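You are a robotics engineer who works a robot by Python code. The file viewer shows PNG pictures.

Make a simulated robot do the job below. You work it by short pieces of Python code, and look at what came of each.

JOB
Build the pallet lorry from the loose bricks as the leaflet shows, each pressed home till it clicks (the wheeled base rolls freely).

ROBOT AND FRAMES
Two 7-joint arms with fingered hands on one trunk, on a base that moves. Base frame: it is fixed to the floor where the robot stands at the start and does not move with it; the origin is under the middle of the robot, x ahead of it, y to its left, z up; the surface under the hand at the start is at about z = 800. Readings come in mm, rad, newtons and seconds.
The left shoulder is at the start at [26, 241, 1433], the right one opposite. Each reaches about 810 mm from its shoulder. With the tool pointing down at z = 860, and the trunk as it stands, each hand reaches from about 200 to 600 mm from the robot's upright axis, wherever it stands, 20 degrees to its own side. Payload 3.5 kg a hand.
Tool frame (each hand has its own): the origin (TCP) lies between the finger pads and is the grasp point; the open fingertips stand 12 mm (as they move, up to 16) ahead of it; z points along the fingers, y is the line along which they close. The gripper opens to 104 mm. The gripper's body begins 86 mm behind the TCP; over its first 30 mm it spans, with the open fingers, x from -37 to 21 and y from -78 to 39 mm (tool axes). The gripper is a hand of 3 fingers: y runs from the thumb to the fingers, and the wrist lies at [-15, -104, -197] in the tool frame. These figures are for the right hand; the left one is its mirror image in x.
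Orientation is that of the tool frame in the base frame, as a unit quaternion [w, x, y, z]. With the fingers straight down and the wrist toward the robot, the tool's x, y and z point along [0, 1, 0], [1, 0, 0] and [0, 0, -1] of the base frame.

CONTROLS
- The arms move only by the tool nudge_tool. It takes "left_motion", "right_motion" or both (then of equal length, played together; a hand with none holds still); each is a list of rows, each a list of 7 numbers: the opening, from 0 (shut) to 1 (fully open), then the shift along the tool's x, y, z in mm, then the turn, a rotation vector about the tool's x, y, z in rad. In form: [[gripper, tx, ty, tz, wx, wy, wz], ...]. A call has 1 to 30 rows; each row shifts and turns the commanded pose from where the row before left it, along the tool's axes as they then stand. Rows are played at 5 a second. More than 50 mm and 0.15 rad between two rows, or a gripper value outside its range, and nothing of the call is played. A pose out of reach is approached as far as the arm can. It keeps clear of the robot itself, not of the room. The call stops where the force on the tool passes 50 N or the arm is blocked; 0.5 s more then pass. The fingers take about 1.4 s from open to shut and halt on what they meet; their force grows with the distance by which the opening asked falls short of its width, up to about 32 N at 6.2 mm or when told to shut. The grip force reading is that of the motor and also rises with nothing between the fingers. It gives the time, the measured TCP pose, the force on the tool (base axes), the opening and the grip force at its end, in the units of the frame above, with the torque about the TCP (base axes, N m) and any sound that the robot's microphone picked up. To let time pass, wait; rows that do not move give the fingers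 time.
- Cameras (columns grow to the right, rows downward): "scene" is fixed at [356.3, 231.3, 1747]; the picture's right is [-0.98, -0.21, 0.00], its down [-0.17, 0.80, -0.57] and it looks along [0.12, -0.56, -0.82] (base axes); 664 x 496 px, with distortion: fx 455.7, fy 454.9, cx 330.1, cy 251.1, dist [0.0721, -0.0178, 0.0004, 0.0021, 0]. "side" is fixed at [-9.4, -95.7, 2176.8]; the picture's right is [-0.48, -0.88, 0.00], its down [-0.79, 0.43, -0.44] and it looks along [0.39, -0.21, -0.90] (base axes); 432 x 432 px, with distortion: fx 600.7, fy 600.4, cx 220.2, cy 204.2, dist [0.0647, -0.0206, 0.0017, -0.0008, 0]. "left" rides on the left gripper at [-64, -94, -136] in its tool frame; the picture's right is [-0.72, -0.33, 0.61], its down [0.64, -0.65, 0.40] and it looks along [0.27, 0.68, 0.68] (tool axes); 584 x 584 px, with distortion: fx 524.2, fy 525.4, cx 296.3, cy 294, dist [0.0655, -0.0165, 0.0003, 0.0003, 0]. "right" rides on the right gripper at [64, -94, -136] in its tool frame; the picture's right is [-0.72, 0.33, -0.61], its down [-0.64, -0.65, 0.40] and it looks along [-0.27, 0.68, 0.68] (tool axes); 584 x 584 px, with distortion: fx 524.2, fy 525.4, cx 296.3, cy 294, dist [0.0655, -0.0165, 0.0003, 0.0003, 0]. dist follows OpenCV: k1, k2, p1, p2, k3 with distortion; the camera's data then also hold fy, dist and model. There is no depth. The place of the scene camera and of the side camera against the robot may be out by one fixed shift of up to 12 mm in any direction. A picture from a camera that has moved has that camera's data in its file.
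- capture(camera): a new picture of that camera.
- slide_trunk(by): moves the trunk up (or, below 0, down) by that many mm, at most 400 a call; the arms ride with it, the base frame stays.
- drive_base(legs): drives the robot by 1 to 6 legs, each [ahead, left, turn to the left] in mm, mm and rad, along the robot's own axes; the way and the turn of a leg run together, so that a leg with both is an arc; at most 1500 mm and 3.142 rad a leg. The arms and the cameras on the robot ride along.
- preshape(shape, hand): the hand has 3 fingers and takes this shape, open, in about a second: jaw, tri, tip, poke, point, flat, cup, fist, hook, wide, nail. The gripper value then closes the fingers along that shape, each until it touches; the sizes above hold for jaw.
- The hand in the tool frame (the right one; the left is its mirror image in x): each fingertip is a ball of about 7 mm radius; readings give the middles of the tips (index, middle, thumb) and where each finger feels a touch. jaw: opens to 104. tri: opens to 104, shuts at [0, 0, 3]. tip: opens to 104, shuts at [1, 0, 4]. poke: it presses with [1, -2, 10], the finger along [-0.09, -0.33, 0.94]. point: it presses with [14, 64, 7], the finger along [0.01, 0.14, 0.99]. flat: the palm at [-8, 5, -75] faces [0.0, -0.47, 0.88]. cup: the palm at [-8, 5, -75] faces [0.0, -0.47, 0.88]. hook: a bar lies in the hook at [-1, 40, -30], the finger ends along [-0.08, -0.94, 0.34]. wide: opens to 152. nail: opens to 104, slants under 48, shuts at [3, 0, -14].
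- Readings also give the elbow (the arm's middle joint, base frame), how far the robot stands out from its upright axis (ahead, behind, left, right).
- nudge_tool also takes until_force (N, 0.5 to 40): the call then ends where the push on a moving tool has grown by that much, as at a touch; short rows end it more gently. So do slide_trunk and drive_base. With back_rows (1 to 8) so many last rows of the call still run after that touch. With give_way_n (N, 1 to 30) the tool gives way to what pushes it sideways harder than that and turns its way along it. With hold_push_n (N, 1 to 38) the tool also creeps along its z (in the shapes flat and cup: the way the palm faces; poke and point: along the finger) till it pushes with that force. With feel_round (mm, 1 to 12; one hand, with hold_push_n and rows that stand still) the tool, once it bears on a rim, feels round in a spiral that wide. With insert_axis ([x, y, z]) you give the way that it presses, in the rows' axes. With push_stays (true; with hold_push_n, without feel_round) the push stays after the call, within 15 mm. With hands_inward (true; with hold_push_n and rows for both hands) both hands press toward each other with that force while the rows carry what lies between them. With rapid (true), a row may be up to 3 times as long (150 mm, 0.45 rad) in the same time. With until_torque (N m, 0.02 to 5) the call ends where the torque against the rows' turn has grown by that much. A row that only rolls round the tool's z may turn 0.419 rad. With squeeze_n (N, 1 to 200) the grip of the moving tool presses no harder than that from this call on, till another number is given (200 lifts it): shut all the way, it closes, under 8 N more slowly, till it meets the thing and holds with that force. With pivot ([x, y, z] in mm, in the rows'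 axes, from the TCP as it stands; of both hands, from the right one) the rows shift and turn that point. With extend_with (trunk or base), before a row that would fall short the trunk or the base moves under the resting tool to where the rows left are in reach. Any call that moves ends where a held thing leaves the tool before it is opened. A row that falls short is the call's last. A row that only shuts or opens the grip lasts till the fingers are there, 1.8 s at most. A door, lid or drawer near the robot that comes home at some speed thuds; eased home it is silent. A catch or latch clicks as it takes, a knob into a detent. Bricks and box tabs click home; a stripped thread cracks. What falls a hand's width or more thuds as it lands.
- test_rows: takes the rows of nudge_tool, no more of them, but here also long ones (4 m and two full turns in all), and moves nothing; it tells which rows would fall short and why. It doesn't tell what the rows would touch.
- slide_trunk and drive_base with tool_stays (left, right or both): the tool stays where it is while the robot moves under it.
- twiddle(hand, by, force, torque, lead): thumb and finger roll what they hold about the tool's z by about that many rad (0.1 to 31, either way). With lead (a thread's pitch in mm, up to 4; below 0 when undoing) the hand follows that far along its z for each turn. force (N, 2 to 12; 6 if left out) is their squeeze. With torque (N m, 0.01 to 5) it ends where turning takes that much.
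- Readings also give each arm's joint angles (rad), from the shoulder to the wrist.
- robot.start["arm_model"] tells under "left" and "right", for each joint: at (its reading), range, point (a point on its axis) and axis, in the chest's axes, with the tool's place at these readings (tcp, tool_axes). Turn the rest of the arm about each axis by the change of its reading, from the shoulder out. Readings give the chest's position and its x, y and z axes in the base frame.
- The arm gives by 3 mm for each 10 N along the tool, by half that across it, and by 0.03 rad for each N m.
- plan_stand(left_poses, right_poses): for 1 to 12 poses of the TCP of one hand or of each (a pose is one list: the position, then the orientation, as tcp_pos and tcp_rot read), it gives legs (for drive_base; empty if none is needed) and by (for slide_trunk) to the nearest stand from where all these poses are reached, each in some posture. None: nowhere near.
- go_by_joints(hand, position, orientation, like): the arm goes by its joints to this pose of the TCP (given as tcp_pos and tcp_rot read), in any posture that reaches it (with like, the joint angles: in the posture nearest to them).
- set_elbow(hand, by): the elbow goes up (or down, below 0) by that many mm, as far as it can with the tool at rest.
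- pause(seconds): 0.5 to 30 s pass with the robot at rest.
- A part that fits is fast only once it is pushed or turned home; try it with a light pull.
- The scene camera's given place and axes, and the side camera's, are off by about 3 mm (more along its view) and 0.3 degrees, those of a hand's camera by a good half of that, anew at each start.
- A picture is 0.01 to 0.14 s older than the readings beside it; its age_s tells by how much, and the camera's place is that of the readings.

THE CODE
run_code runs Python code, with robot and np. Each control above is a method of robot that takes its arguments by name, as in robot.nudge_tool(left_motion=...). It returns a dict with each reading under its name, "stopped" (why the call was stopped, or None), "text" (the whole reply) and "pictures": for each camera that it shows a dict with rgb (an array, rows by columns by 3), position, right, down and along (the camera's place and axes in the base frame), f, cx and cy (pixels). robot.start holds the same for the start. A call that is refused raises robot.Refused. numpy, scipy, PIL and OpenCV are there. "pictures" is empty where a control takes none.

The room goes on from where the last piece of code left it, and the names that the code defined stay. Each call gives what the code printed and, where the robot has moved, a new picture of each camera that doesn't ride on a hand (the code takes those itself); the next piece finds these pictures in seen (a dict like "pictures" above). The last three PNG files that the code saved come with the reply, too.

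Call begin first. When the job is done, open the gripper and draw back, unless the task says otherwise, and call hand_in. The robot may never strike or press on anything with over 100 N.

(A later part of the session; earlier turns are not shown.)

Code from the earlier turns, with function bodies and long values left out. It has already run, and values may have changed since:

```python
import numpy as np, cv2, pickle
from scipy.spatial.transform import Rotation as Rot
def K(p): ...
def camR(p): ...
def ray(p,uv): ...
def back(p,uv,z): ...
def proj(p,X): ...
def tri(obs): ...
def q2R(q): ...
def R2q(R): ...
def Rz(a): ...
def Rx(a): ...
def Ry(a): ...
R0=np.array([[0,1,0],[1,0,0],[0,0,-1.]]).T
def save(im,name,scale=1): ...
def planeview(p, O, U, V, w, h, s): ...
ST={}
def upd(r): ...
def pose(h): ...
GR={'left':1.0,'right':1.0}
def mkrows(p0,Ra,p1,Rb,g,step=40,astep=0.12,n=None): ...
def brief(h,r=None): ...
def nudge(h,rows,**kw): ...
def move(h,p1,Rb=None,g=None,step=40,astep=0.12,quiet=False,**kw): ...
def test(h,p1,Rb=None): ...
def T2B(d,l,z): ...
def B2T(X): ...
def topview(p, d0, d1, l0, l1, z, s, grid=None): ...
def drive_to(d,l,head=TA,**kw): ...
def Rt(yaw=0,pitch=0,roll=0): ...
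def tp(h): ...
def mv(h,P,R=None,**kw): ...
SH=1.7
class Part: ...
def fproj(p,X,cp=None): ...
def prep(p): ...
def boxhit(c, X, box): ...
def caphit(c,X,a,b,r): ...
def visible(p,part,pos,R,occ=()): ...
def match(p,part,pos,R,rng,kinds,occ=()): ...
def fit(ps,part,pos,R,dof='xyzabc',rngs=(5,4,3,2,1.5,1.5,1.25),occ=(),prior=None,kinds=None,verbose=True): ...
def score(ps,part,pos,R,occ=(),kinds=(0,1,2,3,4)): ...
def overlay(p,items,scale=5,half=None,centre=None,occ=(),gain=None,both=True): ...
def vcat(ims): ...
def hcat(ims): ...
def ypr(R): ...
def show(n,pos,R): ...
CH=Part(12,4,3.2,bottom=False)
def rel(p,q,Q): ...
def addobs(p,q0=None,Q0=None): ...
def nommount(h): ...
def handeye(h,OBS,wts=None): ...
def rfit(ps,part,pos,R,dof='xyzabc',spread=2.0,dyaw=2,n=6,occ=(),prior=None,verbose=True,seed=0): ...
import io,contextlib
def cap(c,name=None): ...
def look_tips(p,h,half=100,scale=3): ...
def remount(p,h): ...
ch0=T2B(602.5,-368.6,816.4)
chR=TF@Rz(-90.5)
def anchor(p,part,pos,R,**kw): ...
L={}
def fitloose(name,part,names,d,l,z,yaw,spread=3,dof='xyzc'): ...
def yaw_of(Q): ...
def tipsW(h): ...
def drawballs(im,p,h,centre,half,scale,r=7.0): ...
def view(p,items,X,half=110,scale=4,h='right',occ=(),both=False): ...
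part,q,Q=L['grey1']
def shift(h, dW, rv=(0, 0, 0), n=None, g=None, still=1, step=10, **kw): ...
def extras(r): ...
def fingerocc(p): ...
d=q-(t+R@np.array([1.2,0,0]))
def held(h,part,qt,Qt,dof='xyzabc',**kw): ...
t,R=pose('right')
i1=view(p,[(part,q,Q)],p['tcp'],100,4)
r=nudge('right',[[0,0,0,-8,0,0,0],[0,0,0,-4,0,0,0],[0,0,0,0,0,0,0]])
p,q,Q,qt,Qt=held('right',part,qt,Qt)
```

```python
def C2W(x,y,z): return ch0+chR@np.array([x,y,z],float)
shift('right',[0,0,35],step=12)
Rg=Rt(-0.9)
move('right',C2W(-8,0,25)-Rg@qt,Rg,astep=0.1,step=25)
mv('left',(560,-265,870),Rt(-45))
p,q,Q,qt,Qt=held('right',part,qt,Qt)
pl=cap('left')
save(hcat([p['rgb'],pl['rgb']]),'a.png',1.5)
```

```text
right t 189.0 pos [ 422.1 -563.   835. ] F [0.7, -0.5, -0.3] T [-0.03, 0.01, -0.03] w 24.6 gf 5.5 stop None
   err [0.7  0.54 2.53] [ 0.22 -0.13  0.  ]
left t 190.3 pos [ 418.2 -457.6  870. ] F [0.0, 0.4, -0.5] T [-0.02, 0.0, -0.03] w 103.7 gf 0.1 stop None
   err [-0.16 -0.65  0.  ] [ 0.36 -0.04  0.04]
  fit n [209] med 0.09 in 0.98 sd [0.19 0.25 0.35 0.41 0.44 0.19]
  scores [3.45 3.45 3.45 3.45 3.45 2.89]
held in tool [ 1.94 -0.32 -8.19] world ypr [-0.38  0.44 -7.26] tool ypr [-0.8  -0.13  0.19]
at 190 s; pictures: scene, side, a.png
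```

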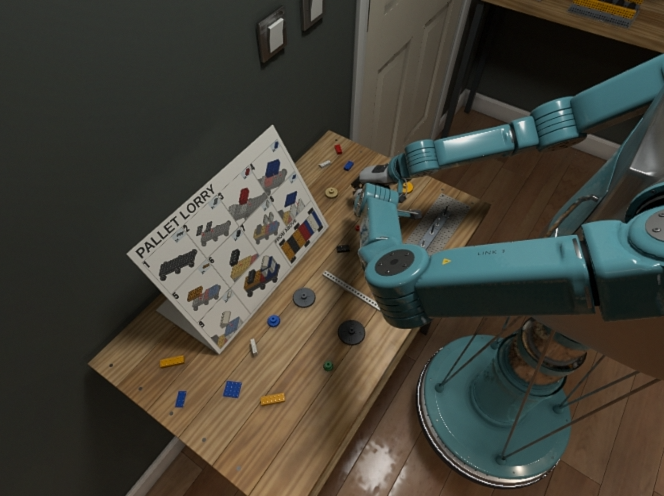

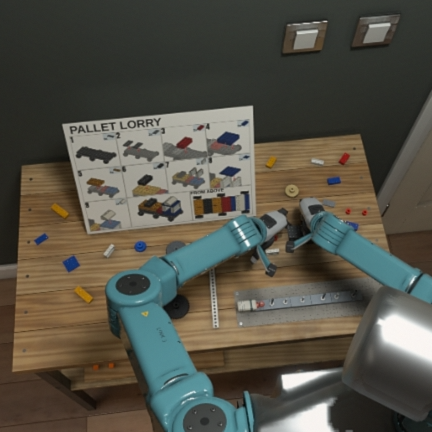

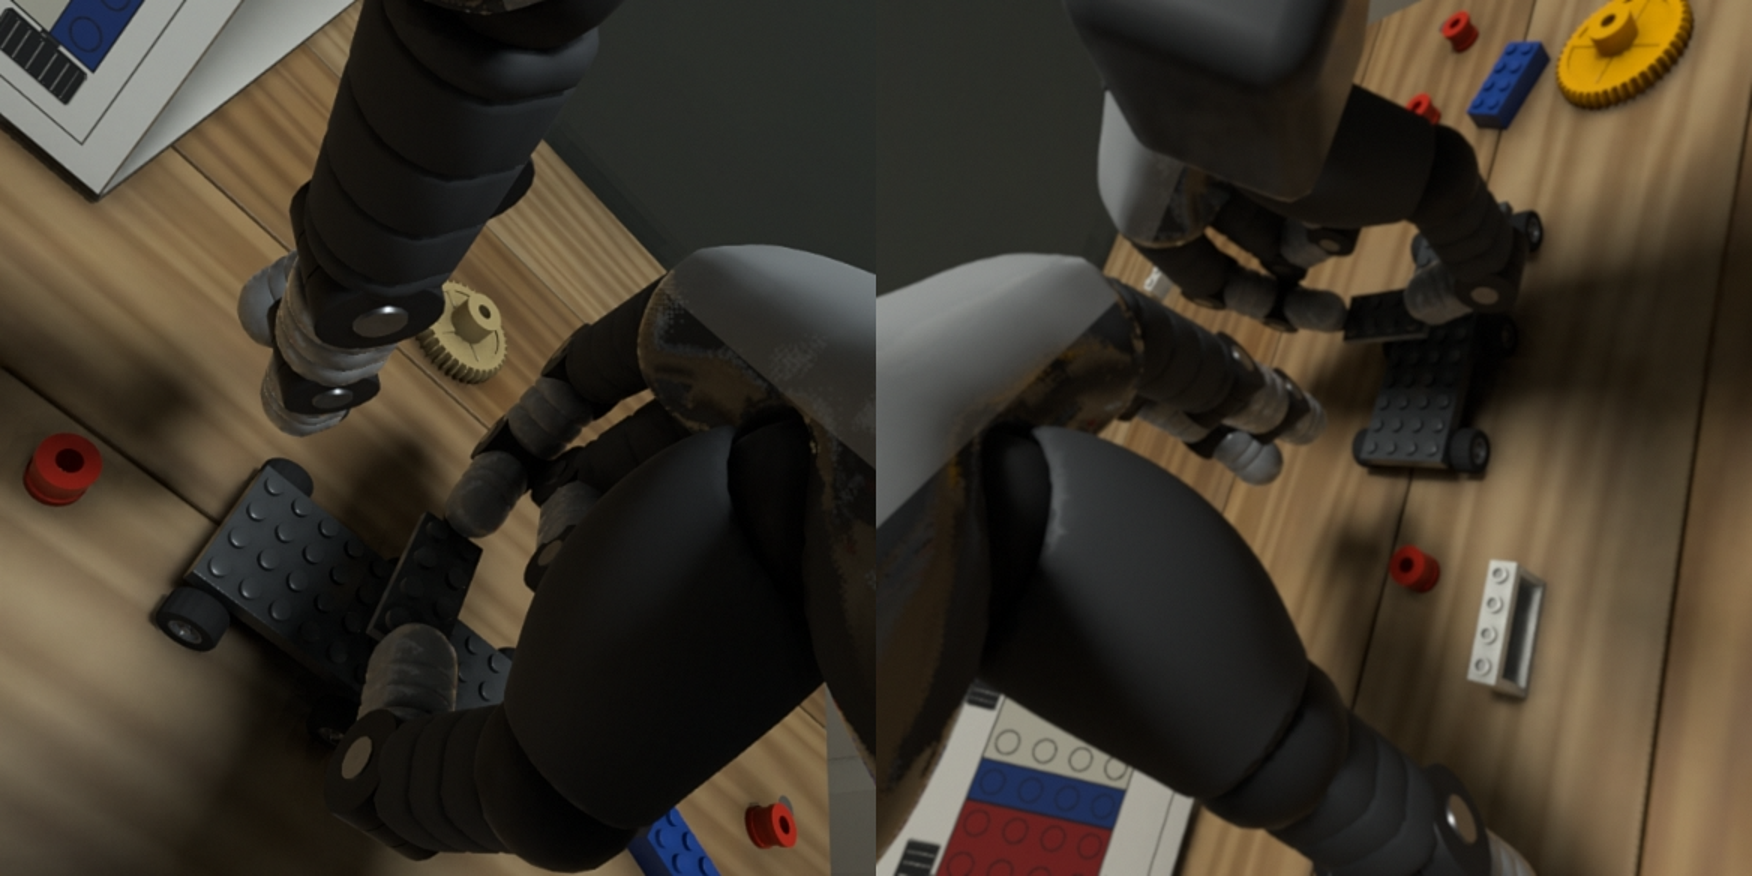

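```python
mv('left',(540,-215,885),Rt(-50))
def polymask(pts):
    m=np.zeros((584,584),np.uint8); cv2.fillPoly(m,[np.array(pts,np.int32)],1); return cv2.dilate(m,np.ones((7,7)))>0
MASK_NAIL=polymask(np.array([(360,715),(366,670),(378,640),(410,622),(445,635),(458,665),(456,712),(503,700),(520,620),(524,570),(540,500),(500,525),(470,540),(445,520),(455,470),(480,430),(540,365),(640,290),(700,245),(876,245),(876,876),(330,876),(325,760)])/1.5)
BUILT=[]  # (name, part, pos in chassis, R in chassis)
def boxof(part,q,Q,m=0.5): return (q,Q,[-part.a-m,-part.b-m,-part.h-m],[part.a+m,part.b+m,SH+m])
class Asm(Part):
    # chassis with what is built on it, hidden edges taken out
    def __init__(s,items):
        s.items=items
        s.P=np.vstack([pt.P@Q.T+q for n,pt,q,Q in items]); s.T=np.vstack([pt.T@Q.T for n,pt,q,Q in items]); s.K=np.concatenate([pt.K for n,pt,q,Q in items])
        s.cache=None
    def vis(s,c):
        if s.cache is not None and np.linalg.norm(s.cache[0]-c)<4: return s.cache[1].copy()
        out=[]
        for i,(n,pt,q,Q) in enumerate(s.items):
            ok=pt.vis((c-q)@Q); X=pt.P@Q.T+q
            for j,(n2,p2,q2,Q2) in enumerate(s.items):
                if j!=i: ok&=~boxhit(c,X,(q2,Q2,[-p2.a+.02,-p2.b+.02,-p2.h+.02],[p2.a-.02,p2.b-.02,-.02]))
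                if j!=i and q2[2]>q[2]: ok&=~(boxhit(c,X,(q2,Q2,[-p2.a+1,-p2.b+1,-1],[p2.a-1,p2.b-1,SH]))&(X[:,2]<q2[2]))
            out.append(ok)
        s.cache=(c.copy(),np.concatenate(out)); return s.cache[1].copy()
def asm(): return Asm([('ch',CH,np.zeros(3),np.eye(3))]+BUILT)
A=asm()
H={'part':part,'qt':qt,'Qt':Qt}
def measure(tgt,tR,mask,h='right',pic=True,spread=1.5,hdof='xyzabc',hprior=None,occ=(),half=130,scale=3):
    global ch0,chR
    p=cap(h); p['mask']=mask; t,R=p['tcp'],p['R']; part=H['part']
    q,Q=rfit(p,part,t+R@H['qt'],R@H['Qt'],dof=hdof,occ=occ,n=3,spread=spread,prior=hprior)
    H['qt'],H['Qt']=R.T@(q-t),R.T@Q
    oc=[boxof(part,q,Q)]+list(occ)
    c,Cq=rfit(p,A,ch0,chR,dof='xyzc',occ=oc,n=3,spread=spread,dyaw=1)
    e=Cq.T@(q-c)-np.array(tgt); E=Cq.T@Q@tR.T; rv=np.degrees(Rot.from_matrix(E).as_rotvec())
    print('ERR',e,'rot',rv,'| in tool',H['qt'],'| chassis',B2T(c),round(yaw_of(Cq),2))
    H.update(p=p,q=q,Q=Q,c=c,Cq=Cq,e=e,rv=rv)
    ch0=np.array([c[0],c[1],ch0[2]]); chR=Cq
    if pic:
        ctr=proj(p,q)+[-20,0]
        im=overlay(p,[(part,q,Q)],scale=scale,half=half,centre=ctr,gain=H.get('gain',130))
        im2=overlay(p,[(A,c,Cq)],scale=scale,half=half,centre=ctr,occ=oc,both=False,gain=H.get('gain',130))
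        m=(im2!=im[:,:im.shape[1]//2]).any(2); right=im[:,im.shape[1]//2:]; right[m]=(255,0,255)
        save(im,'m.png')
    return e,rv
tgt=np.array([-8,0,3.2]); tR=Rz(90)
e,rv=measure(tgt,tR,MASK_NAIL)
```

```text
left t 191.2 pos [ 420.6 -401.3  885.4] F [-0.2, 0.0, 0.0] T [0.02, 0.0, 0.0] w 103.7 gf 0.0 stop None
   err [1.87 1.8  0.4 ] [-0.23 -0.04  0.26]
  fit n [212] med 0.1 in 0.97 sd [0.19 0.25 0.36 0.4  0.4  0.18]
  scores [3.59 3.59 3.59]
  fit n [535] med 0.18 in 0.91 sd [0.07 0.06 0.13 0.04]
  scores [3.41 3.41 3.41]
ERR [-0.96  0.19 22.25] rot [-0.41 -7.13  0.08] | in tool [ 2.   -0.42 -8.31] | chassis [ 603.09 -368.78  817.87] -90.4
at 191 s; pictures: scene, side, m.png
```

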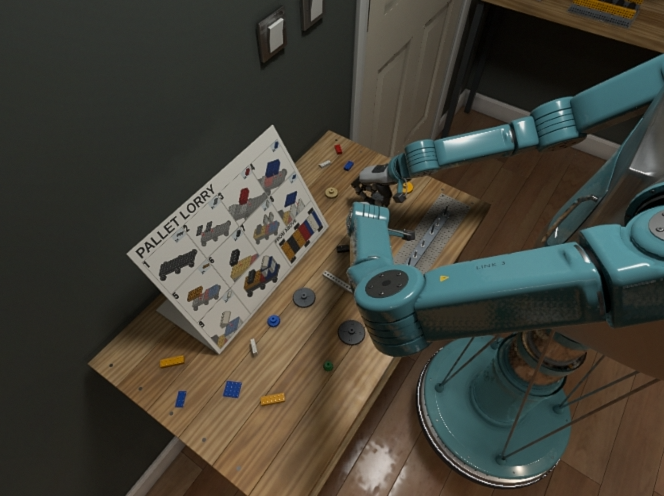

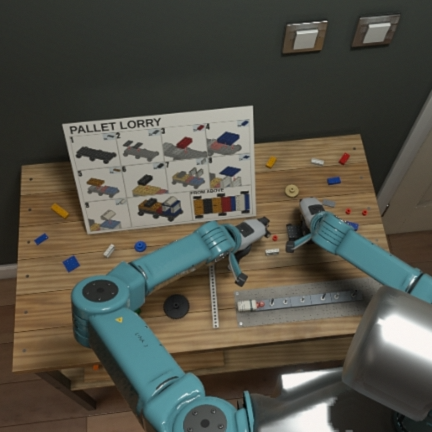

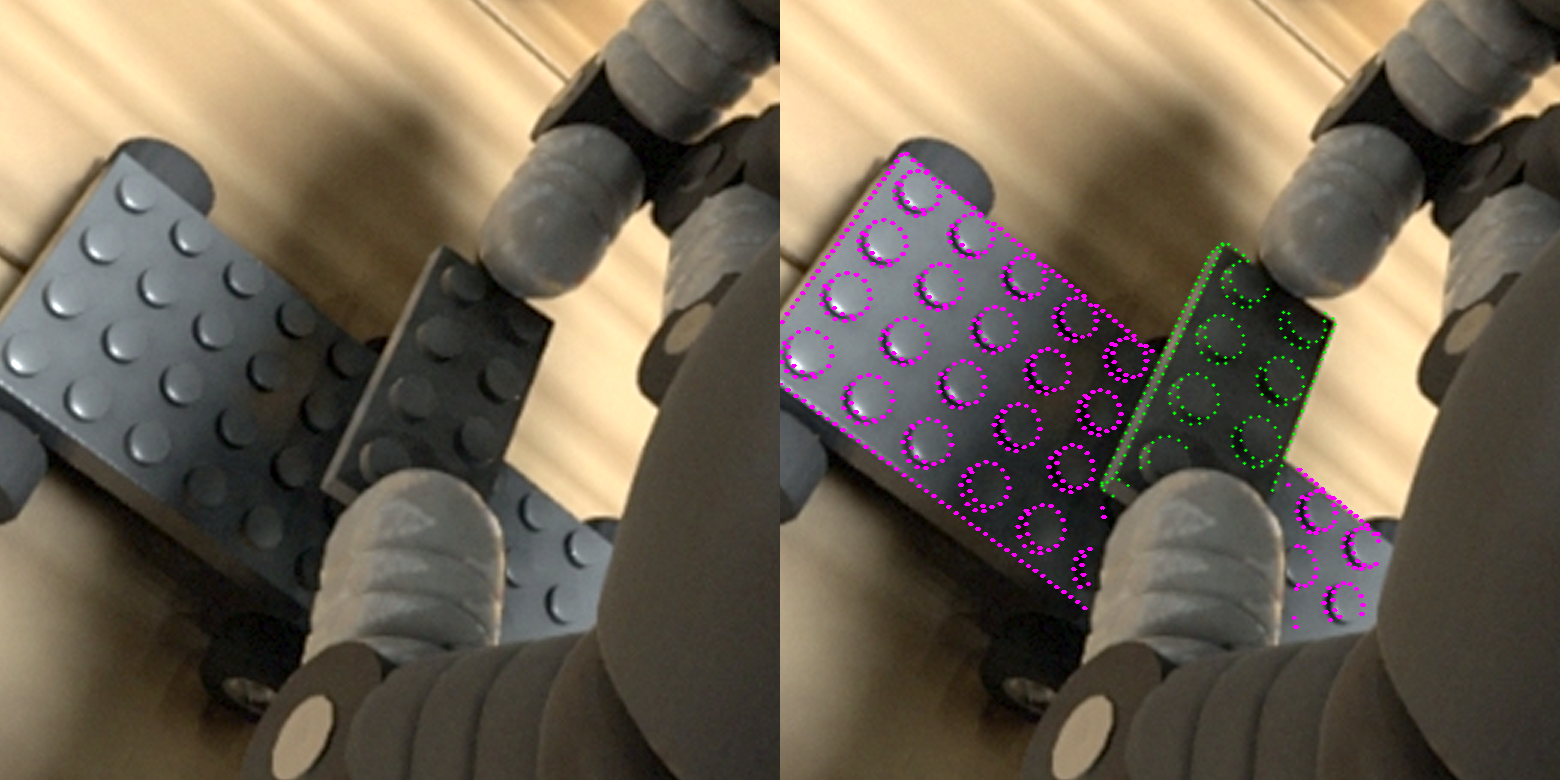

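```python
def correct(zoff,h='right',rot=(1,1,1),off=(0,0),gain=1.0,**kw):
    t,R=pose(h); Cq=H['Cq']
    rvw=-Cq@np.radians(H['rv']*np.array(rot)); D=Rot.from_rotvec(rvw).as_matrix()
    arm=R@H['qt']
    e=H['e']-np.array([off[0],off[1],zoff]); e[:2]*=gain
    dW=-Cq@e-(D@arm-arm)
    return shift(h,dW,rvw,step=5,**kw)
correct(7); e,rv=measure(tgt,tR,MASK_NAIL)
correct(3.5); e,rv=measure(tgt,tR,MASK_NAIL); brief('right')
```

```text
fit n [200] med 0.11 in 0.94 sd [0.23 0.23 0.41 0.41 0.34 0.13]
  scores [3.54 3.54 3.54]
  fit n [440] med 0.22 in 0.87 sd [0.09 0.06 0.15 0.06]
  scores [3.54 3.54 3.54]
ERR [-0.02  0.12  7.04] rot [-0.61 -2.06 -0.08] | in tool [ 2.09 -0.53 -8.48] | chassis [ 603.02 -369.05  816.23] -90.31
  fit n [191] med 0.14 in 0.93 sd [0.24 0.24 0.44 0.43 0.29 0.12]
  scores [4.19 4.19 4.19]
  fit n [457] med 0.2 in 0.9 sd [0.08 0.05 0.13 0.04]
  scores [3.78 3.78 2.39]
ERR [ 0.17 -0.73  3.95] rot [-0.03 -0.83 -0.22] | in tool [ 2.1  -0.55 -8.49] | chassis [ 603.77 -367.52  817.16] -90.23
right t 193.4 pos [ 422.8 -561.8  815.6] F [-0.4, 0.4, -0.4] T [0.01, 0.02, -0.04] w 24.6 gf 5.1 stop None
at 193 s; pictures: scene, side, m.png
```

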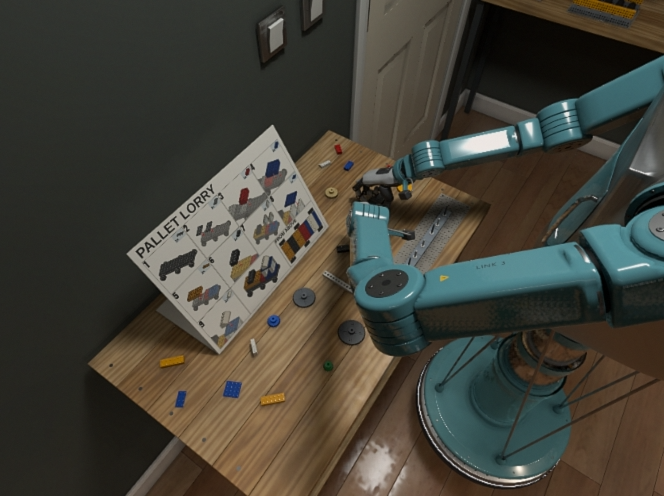

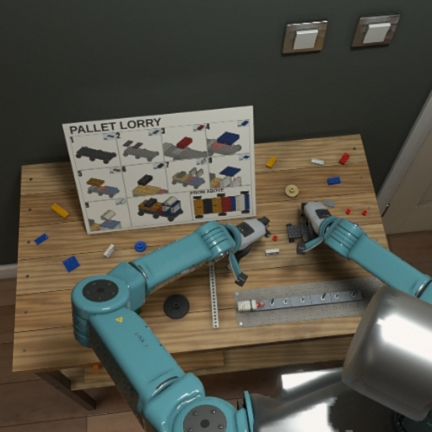

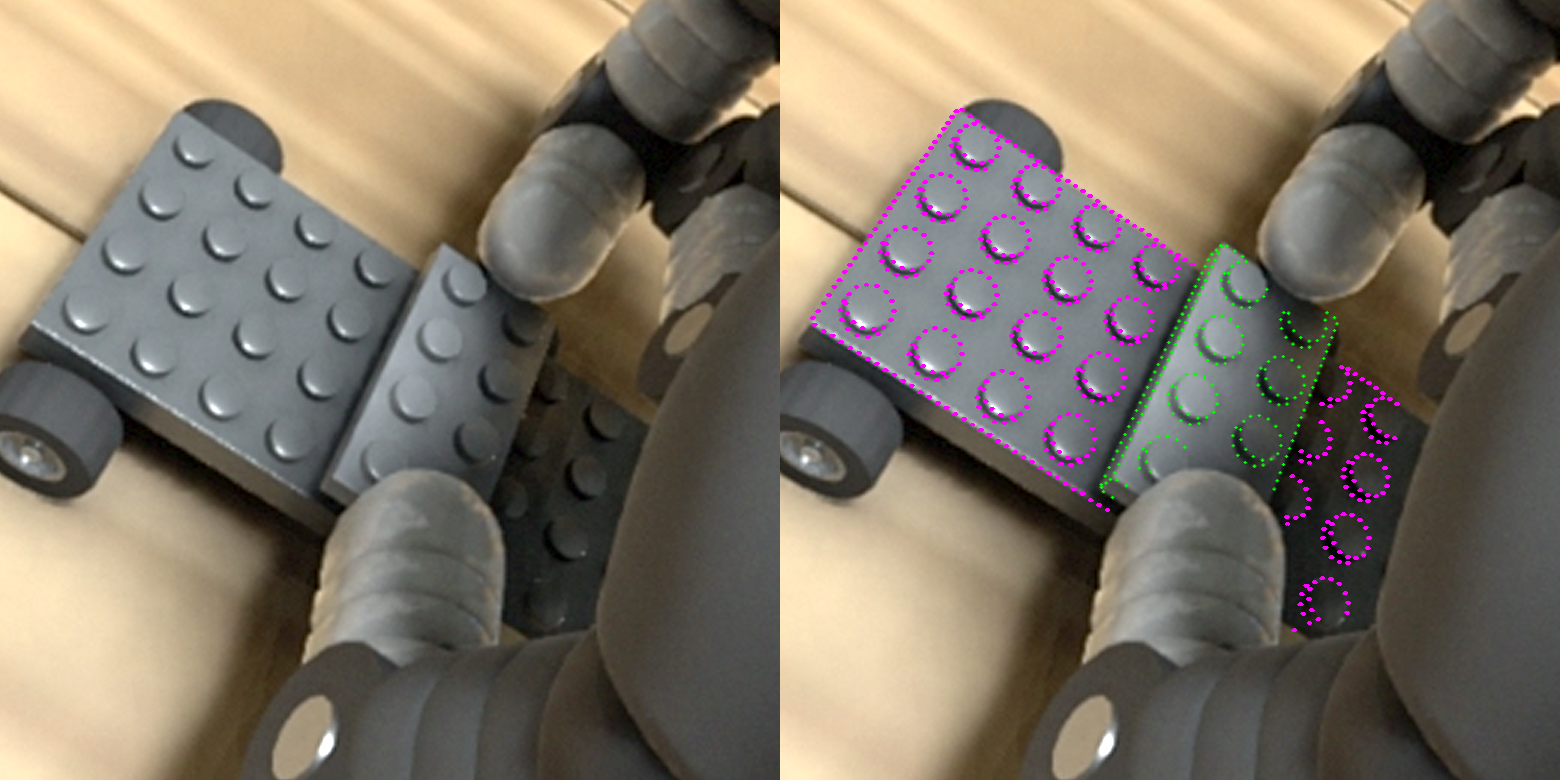

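```python
def rfingers(h='right'):
    W=tipsW(h); t,R=pose(h)
    if ST[h+'_shape']=='nail': return [(W[0],W[0]+R@np.array([0,16,-12]),8.0),(W[2],W[2]+R@np.array([0,-20,-12]),9.0),(W[2]+R@np.array([0,-20,-12]),W[2]+R@np.array([0,-25,-60]),12.0)]
    return [(W[0],W[0]+R@np.array([0,12,-25]),8.0),(W[2],W[2]+R@np.array([0,-10,-22]),9.0),(W[2]+R@np.array([0,-10,-22]),W[2]+R@np.array([0,-25,-60]),12.0)]
def second(tgt,tR,o='left',h='right',pic=True,spread=2.5,mask=None):
    # anchor the other camera on the chassis, then fit the held part in both pictures
    p,q,Q,c,Cq,part=[H[k] for k in('p','q','Q','c','Cq','part')]
    pl=cap(o); pl['occ']=rfingers(h)
    if mask is not None: pl['mask']=mask
    oc=[boxof(part,q,Q)]
    c2,C2=rfit(pl,A,c,Cq,dof='xyzc',occ=oc,n=4,spread=spread,dyaw=1)
    D=Cq@C2.T; print('  other camera off by',c2-c)
    pl['position']=c+D@(pl['position']-c2); pl['_R']=D@pl['_R']; pl['right'],pl['down'],pl['along']=pl['_R'].T
    q2,Q2=fit([p,pl],part,q,Q,rngs=(2,1.5,1.25,1.25))
    e=Cq.T@(q2-c)-np.array(tgt); rv=np.degrees(Rot.from_matrix(Cq.T@Q2@tR.T).as_rotvec())
    print('ERR2',e,'rot',rv)
    H.update(q=q2,Q=Q2,e=e,rv=rv,pl=pl); H['qt'],H['Qt']=p['R'].T@(q2-p['tcp']),p['R'].T@Q2
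    if pic:
        ctr=proj(pl,q2)+[0,15]
        im=overlay(pl,[(part,q2,Q2)],scale=5,half=78,centre=ctr,gain=H.get('gain',130))
        im2=overlay(pl,[(A,c,Cq)],scale=5,half=78,centre=ctr,occ=oc,both=False,gain=H.get('gain',130))
        m=(im2!=im[:,:im.shape[1]//2]).any(2); right=im[:,im.shape[1]//2:]; right[m]=(255,0,255)
        save(im,'n.png')
second(tgt,tR); save(H['pl']['rgb'],'a.png')
```

```text
fit n [560] med 0.2 in 0.87 sd [0.12 0.25 0.24 0.07]
  scores [3.2 3.2 3.2 3.2]
  other camera off by [-0.48  0.43  2.53]
  fit n [191, 183] med 0.19 in 0.89 sd [0.06 0.06 0.1  0.26 0.25 0.11]
ERR2 [ 0.02 -1.07  4.45] rot [-0.47 -0.71 -0.29]
at 193 s; pictures: n.png, a.png
```

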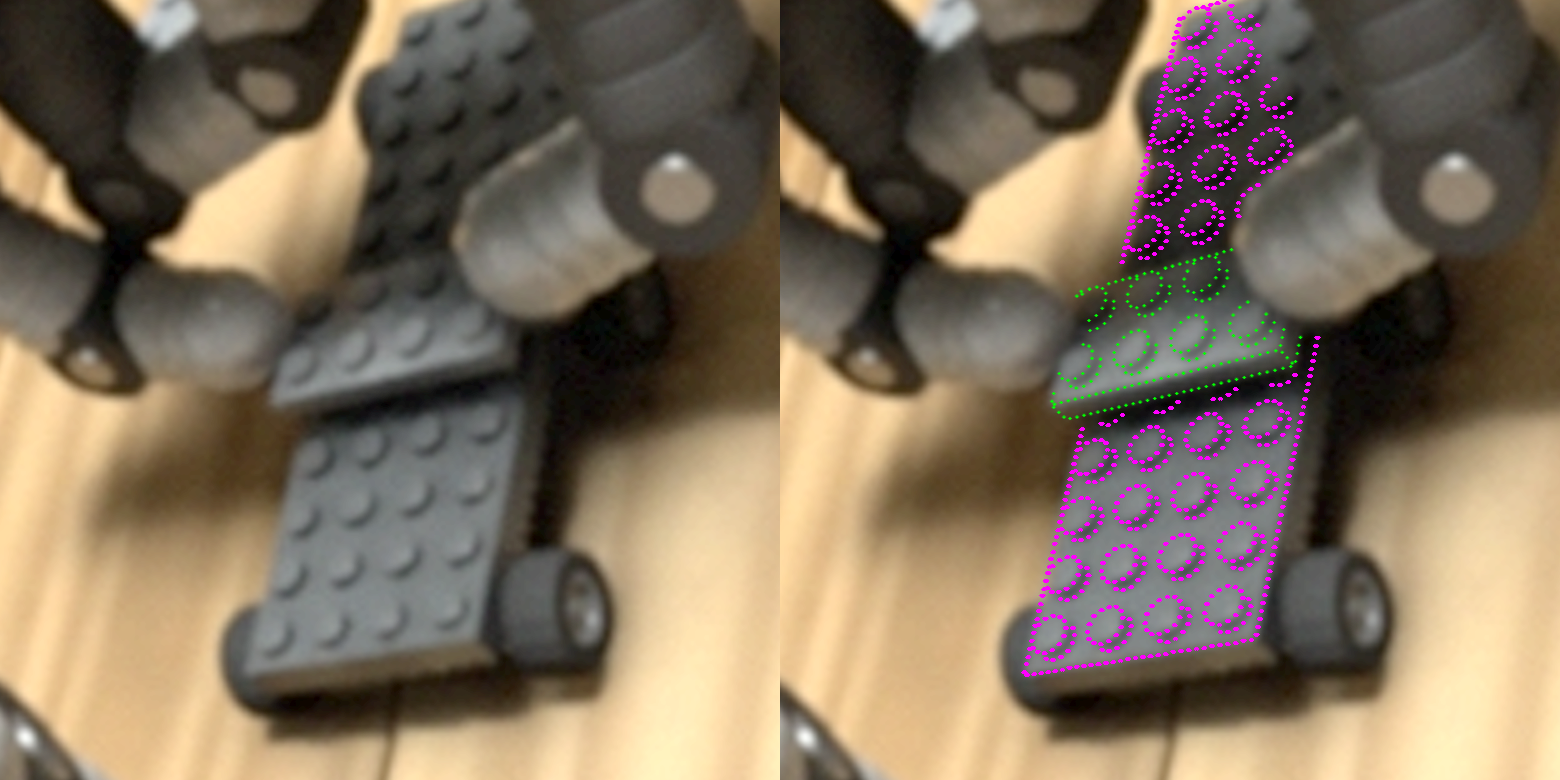

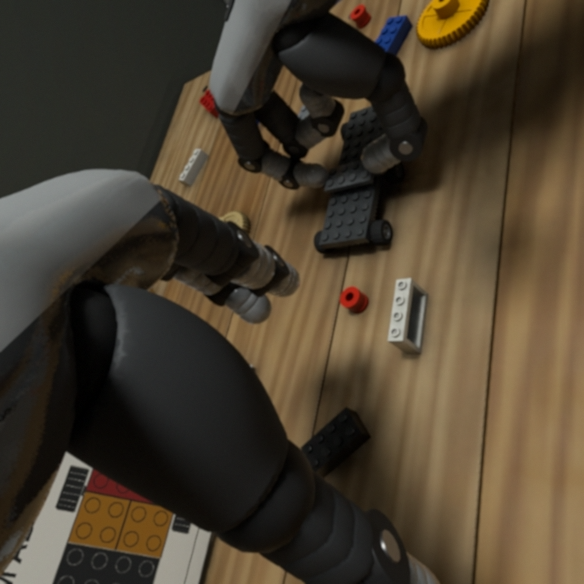

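```python
def m2(mask,**kw):
    with contextlib.redirect_stdout(io.StringIO()) as f:
        measure(tgt,tR,mask,**kw); second(tgt,tR)
    for l in f.getvalue().split('\n'):
        if l.startswith('ERR'): print(l)
for i in range(4):
    correct(2.6,rot=(1,1,1) if i==0 else (0,0,0)); m2(MASK_NAIL)
    if np.abs(H['e'][:2]).max()<0.3: break
brief('right')
if np.abs(H['e'][:2]).max()<0.4:
    r=shift('right',[0,0,-3],n=8,still=2,until_force=3); brief('right'); extras(r); m2(MASK_NAIL)
```

```text
ERR [ 1.11  2.67 -0.42] rot [0.17 0.1  0.19] | in tool [ 2.25 -0.8  -8.8 ] | chassis [ 602.1  -368.73  819.95] -90.48
ERR2 [0.63 1.43 1.35] rot [-0.77  1.    0.1 ]
ERR [-0.43 -0.49  3.11] rot [ 0.14  0.14 -0.02] | in tool [ 2.3  -0.86 -8.88] | chassis [ 602.13 -369.36  815.81] -90.26
ERR2 [-0.51 -0.69  3.42] rot [-0.15 -0.02 -0.07]
ERR [-0.41 -0.56  3.03] rot [ 0.09  0.22 -0.01] | in tool [ 2.31 -0.89 -8.92] | chassis [ 602.17 -369.33  815.83] -90.27
ERR2 [-0.46 -0.67  3.22] rot [-0.21 -0.06 -0.08]
ERR [-0.01 -0.18  2.14] rot [ 0.07  0.11 -0.  ] | in tool [ 2.35 -0.94 -9.  ] | chassis [ 602.31 -369.    816.6 ] -90.29
ERR2 [-0.01 -0.17  2.16] rot [-0.06 -0.14 -0.06]
right t 195.8 pos [ 421.9 -562.9  812.7] F [0.7, -1.2, -0.3] T [0.02, 0.02, 0.02] w 24.6 gf 5.4 stop None
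right t 197.8 pos [ 423.3 -563.3  812.5] F [-0.2, 0.2, 1.1] T [0.0, 0.0, -0.01] w 24.6 gf 4.6 stop stopped in row 7 (right hand): the force on the tool changed by as much as was asked; the commanded pose now lies on the row's line, as far along as the tool got
  > right_touch: [[-1.5, 14.9, -6.4], -, [-0.8, -17.4, -6.4]]
  > right joints allow a turn about the tool's z of: [0.873, -0.524]
  > stopped in row 7 (right hand): the force on the tool changed by as much as was asked; the commanded pose now lies on the row's line, as far along as the tool got
ERR [0.67 0.13 1.5 ] rot [-0.05  1.61 -0.16] | in tool [ 2.39 -0.86 -9.1 ] | chassis [ 603.54 -368.14  817.15] -90.29
ERR2 [0.64 0.07 1.62] rot [-0.23  1.4  -0.21]
at 198 s; pictures: scene, side, m.png, n.png
```

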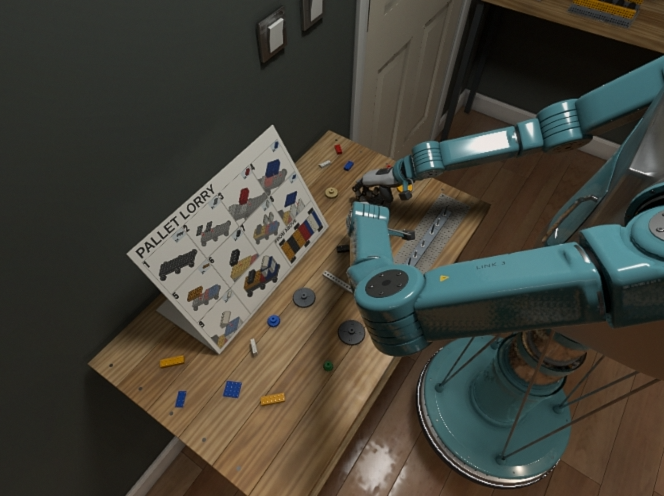

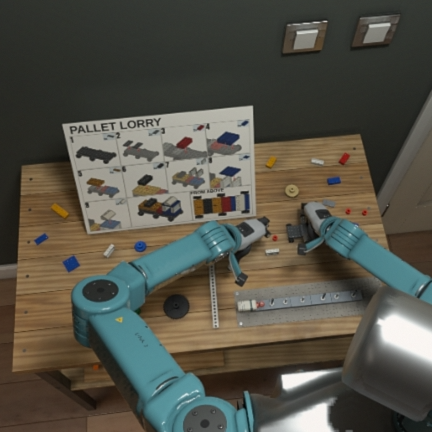

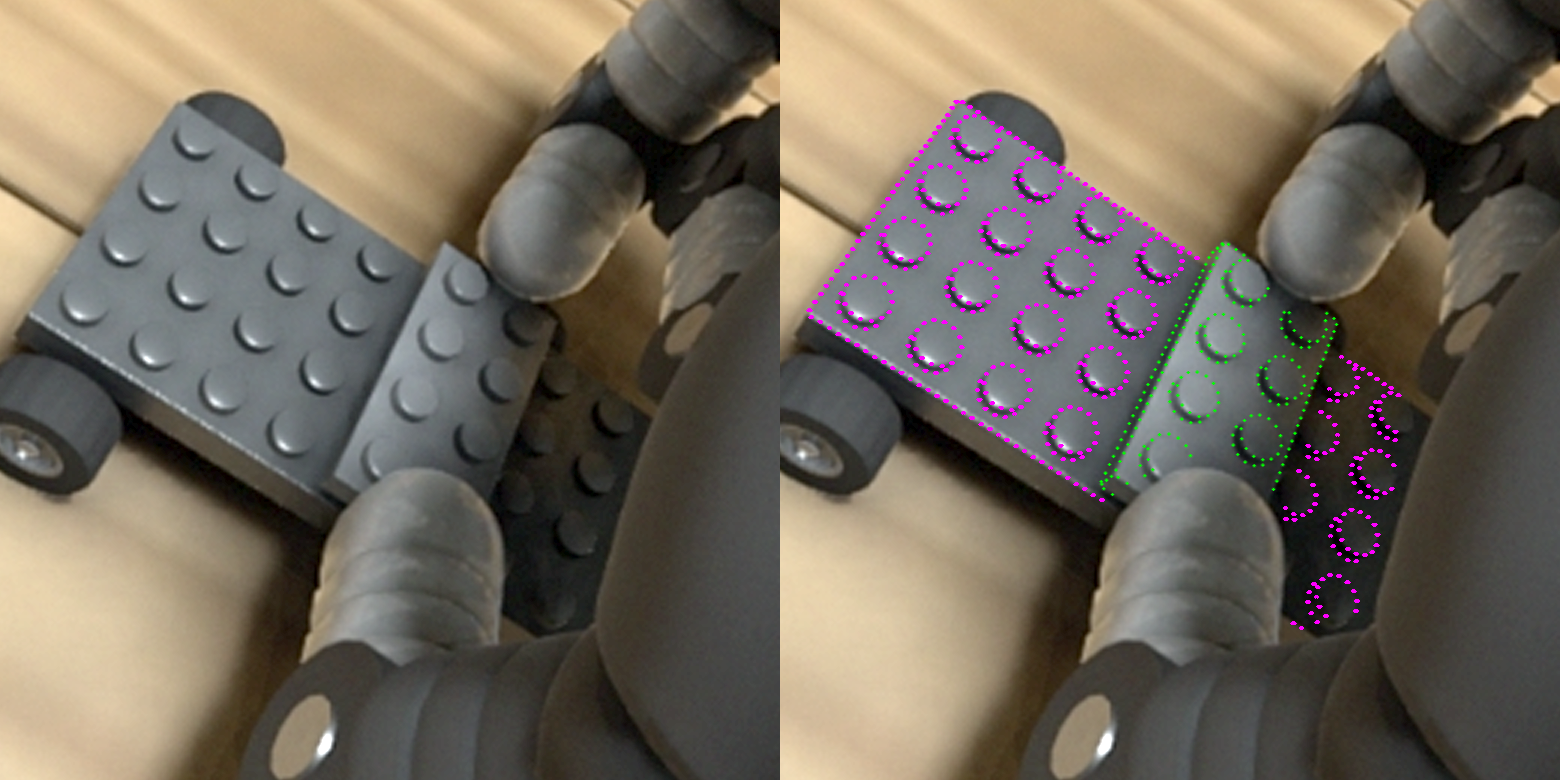

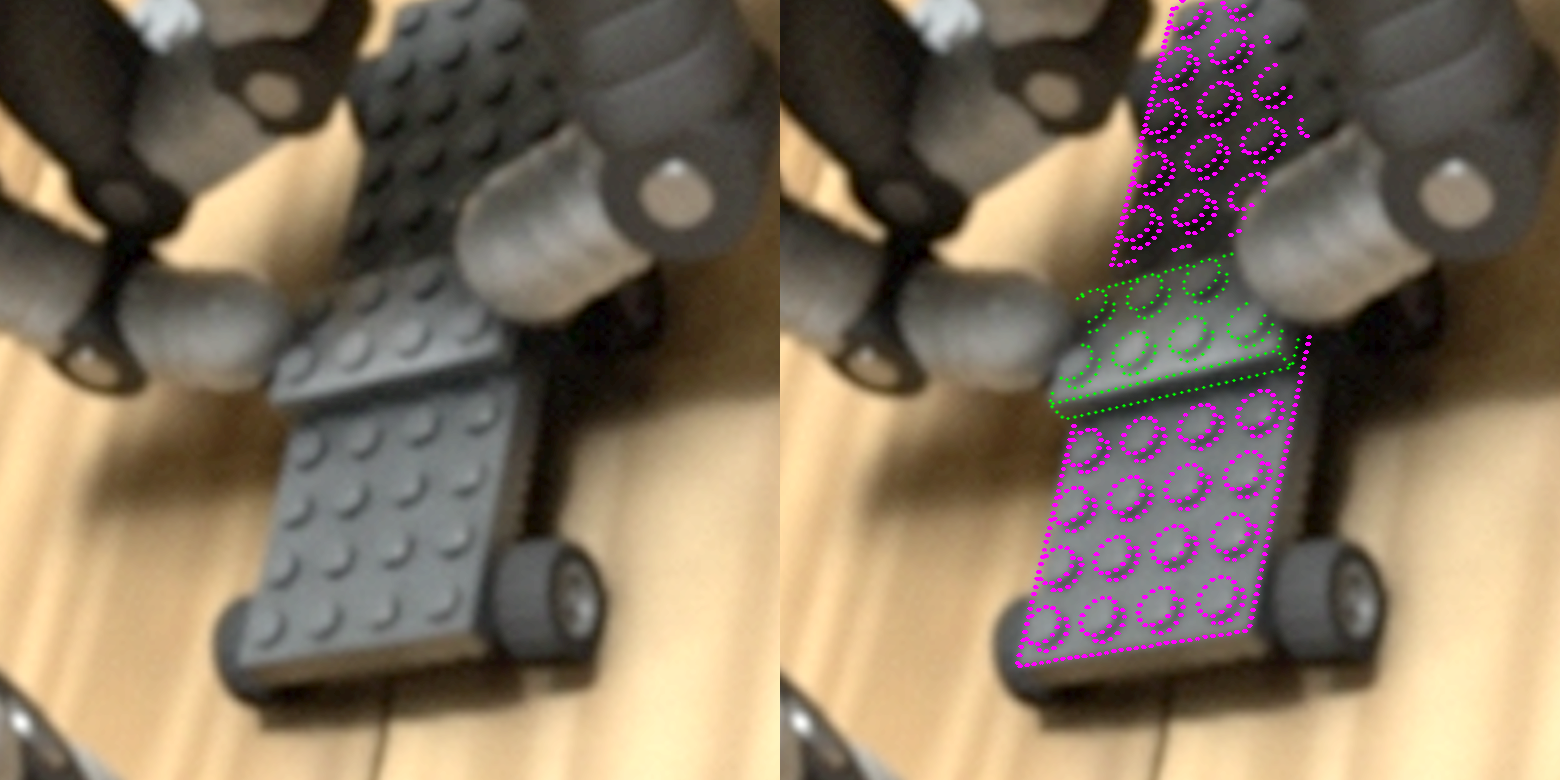

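```python
def push(h,F,n=6,**kw):
    t,R=pose(h); ax=R.T@np.array([0,0,-1.])
    r=nudge(h,[[GR[h],0,0,0,0,0,0]]*n,hold_push_n=F,**kw); brief(h); extras(r); return r
r=push('right',6,n=8); m2(MASK_NAIL,spread=0.8)
```

```text
right t 199.6 pos [ 422.6 -561.5  811.3] F [-1.6, 1.0, 6.3] T [-0.02, -0.01, 0.01] w 25.3 gf 5.2 stop None
  > left_mean force: [0.03, -0.07, 0.16]
  > right_mean force: [-0.91, 0.23, 4.59]
  > right_touch: [[-0.2, 15.5, -8.7], -, [0.6, -16.6, -8.6]]
  > right joints allow a turn about the tool's z of: [0.873, -0.524]
ERR [-0.03 -0.02  1.38] rot [-0.15  0.22 -0.13] | in tool [  2.92  -1.31 -10.75] | chassis [ 601.79 -367.22  817.78] -90.58
ERR2 [0.04 0.19 1.13] rot [-0.14 -0.3  -0.15]
at 200 s; pictures: scene, side, m.png, n.png
```

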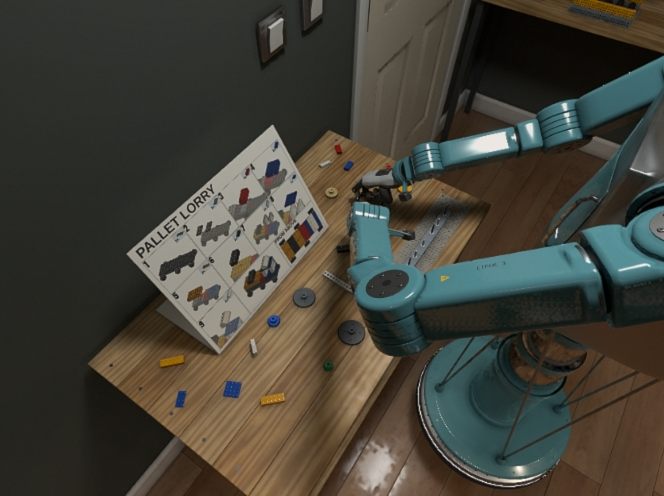

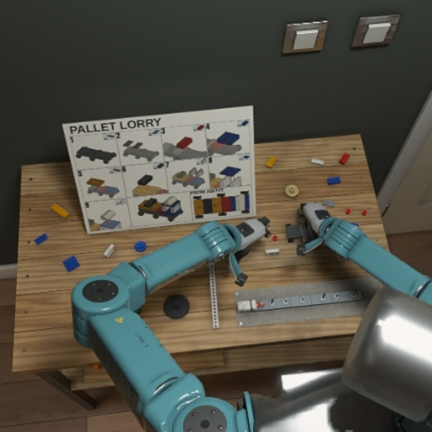

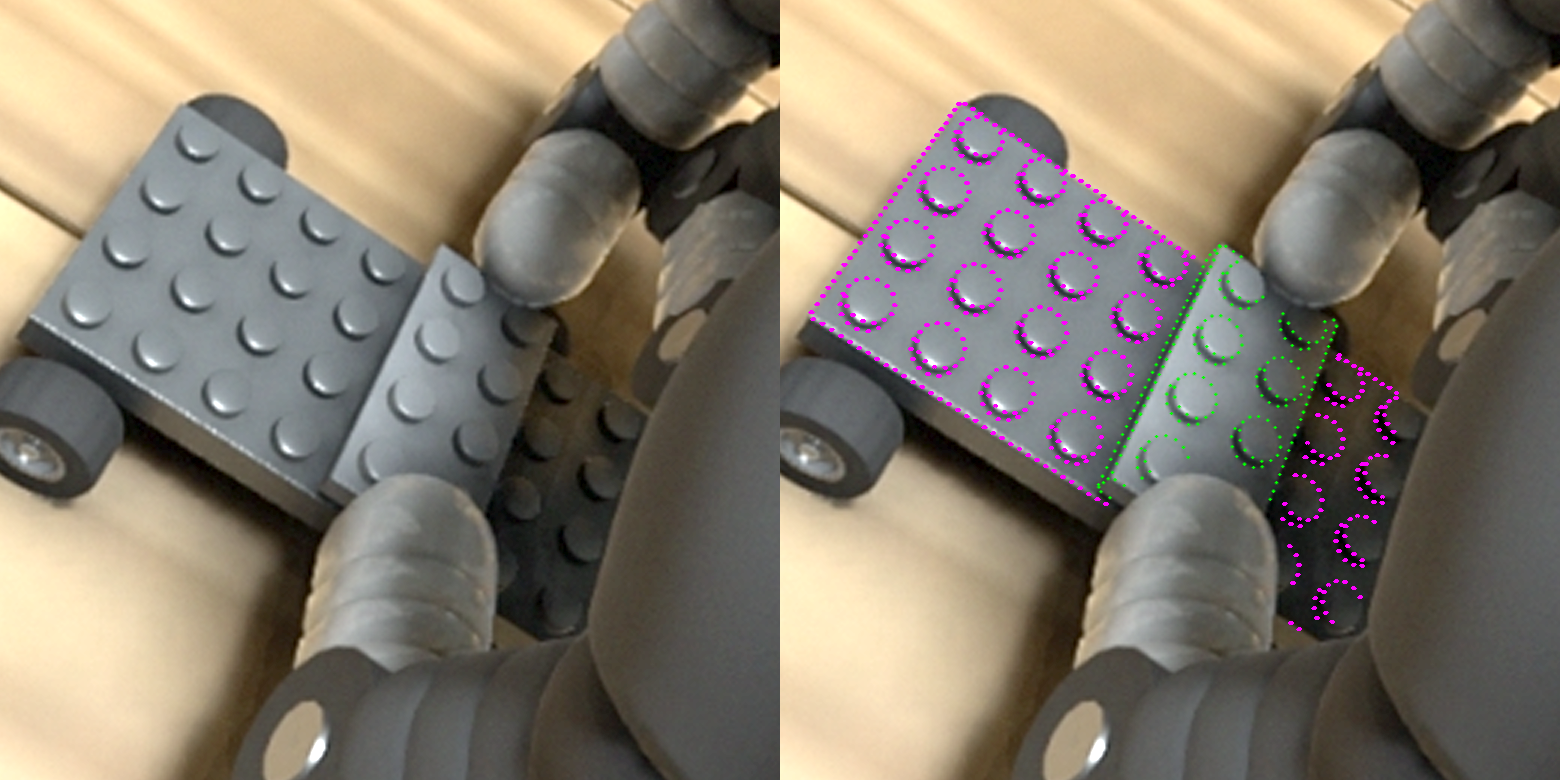

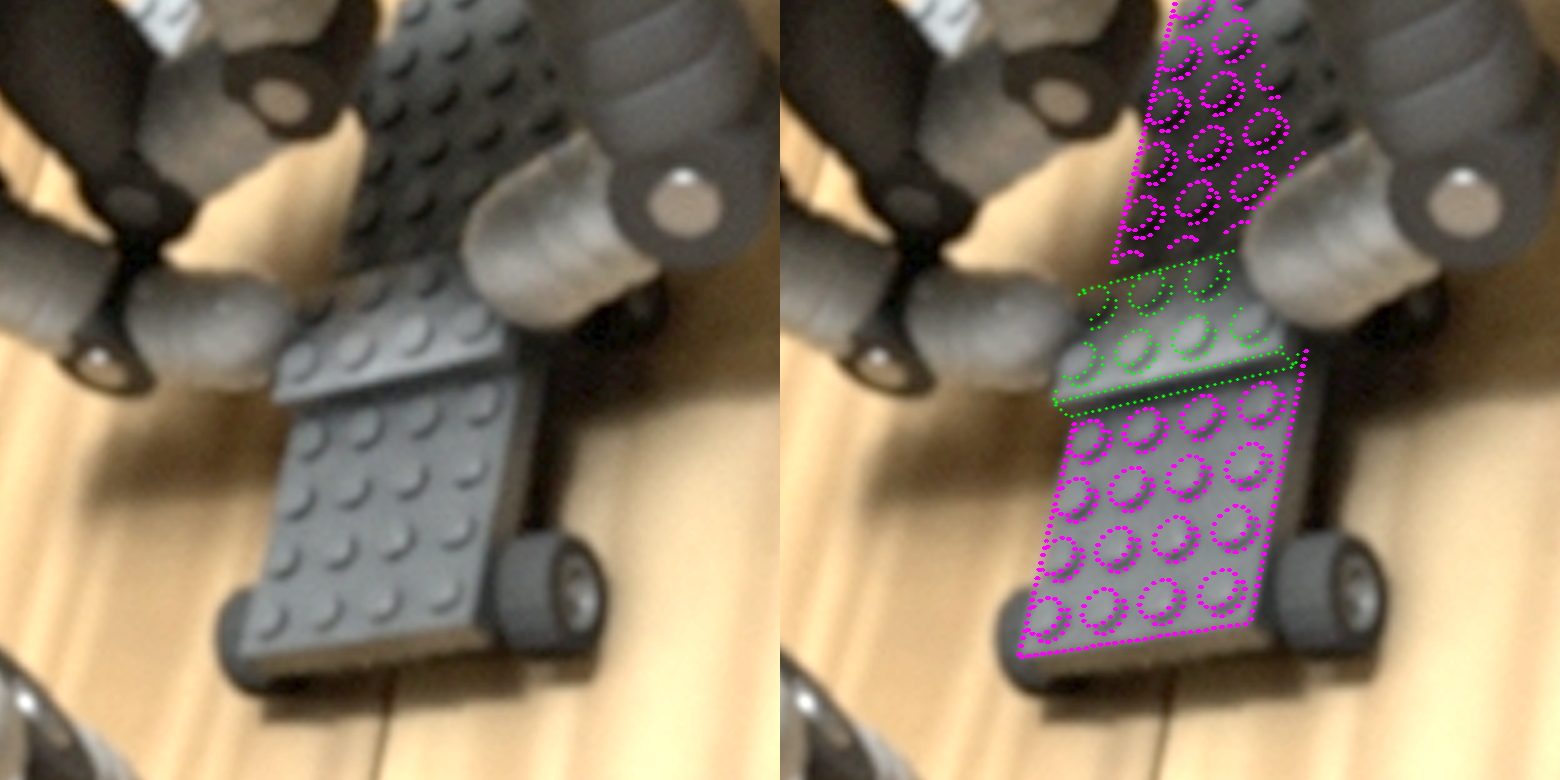

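```python
r=push('right',6,n=3,squeeze_n=14)
r=push('right',14,n=8); m2(MASK_NAIL,spread=0.8)
```

```text
right t 200.3 pos [ 423.4 -561.4  811.1] F [-2.3, 0.6, 5.0] T [0.02, 0.07, 0.01] w 25.7 gf 13.9 stop None
  > left_mean force: [0.16, -0.18, 0.11]
  > right_mean force: [-0.96, 0.63, 5.82]
  > right_touch: [[-1.0, 14.5, -8.5], -, [1.7, -15.8, -9.0]]
  > right joints allow a turn about the tool's z of: [0.873, -0.524]
right t 202.2 pos [ 424.8 -560.   809.5] F [-6.3, 2.3, 14.4] T [0.01, 0.08, 0.05] w 26.9 gf 14.0 stop None
  > left_mean force: [0.05, -0.04, 0.0]
  > right_mean force: [-3.79, 1.79, 12.7]
  > right_touch: [[-0.2, 13.7, -9.4], -, [2.2, -17.6, -8.9]]
  > right joints allow a turn about the tool's z of: [0.873, -0.524]
ERR [-2.89  0.07  1.25] rot [ 0.18  0.69 -0.28] | in tool [  3.44  -1.42 -11.62] | chassis [ 603.05 -367.55  817.06] -90.4
ERR2 [-2.47  1.25 -0.34] rot [ 1.09 -0.42 -0.25]
at 202 s; pictures: scene, side, m.png, n.png
```

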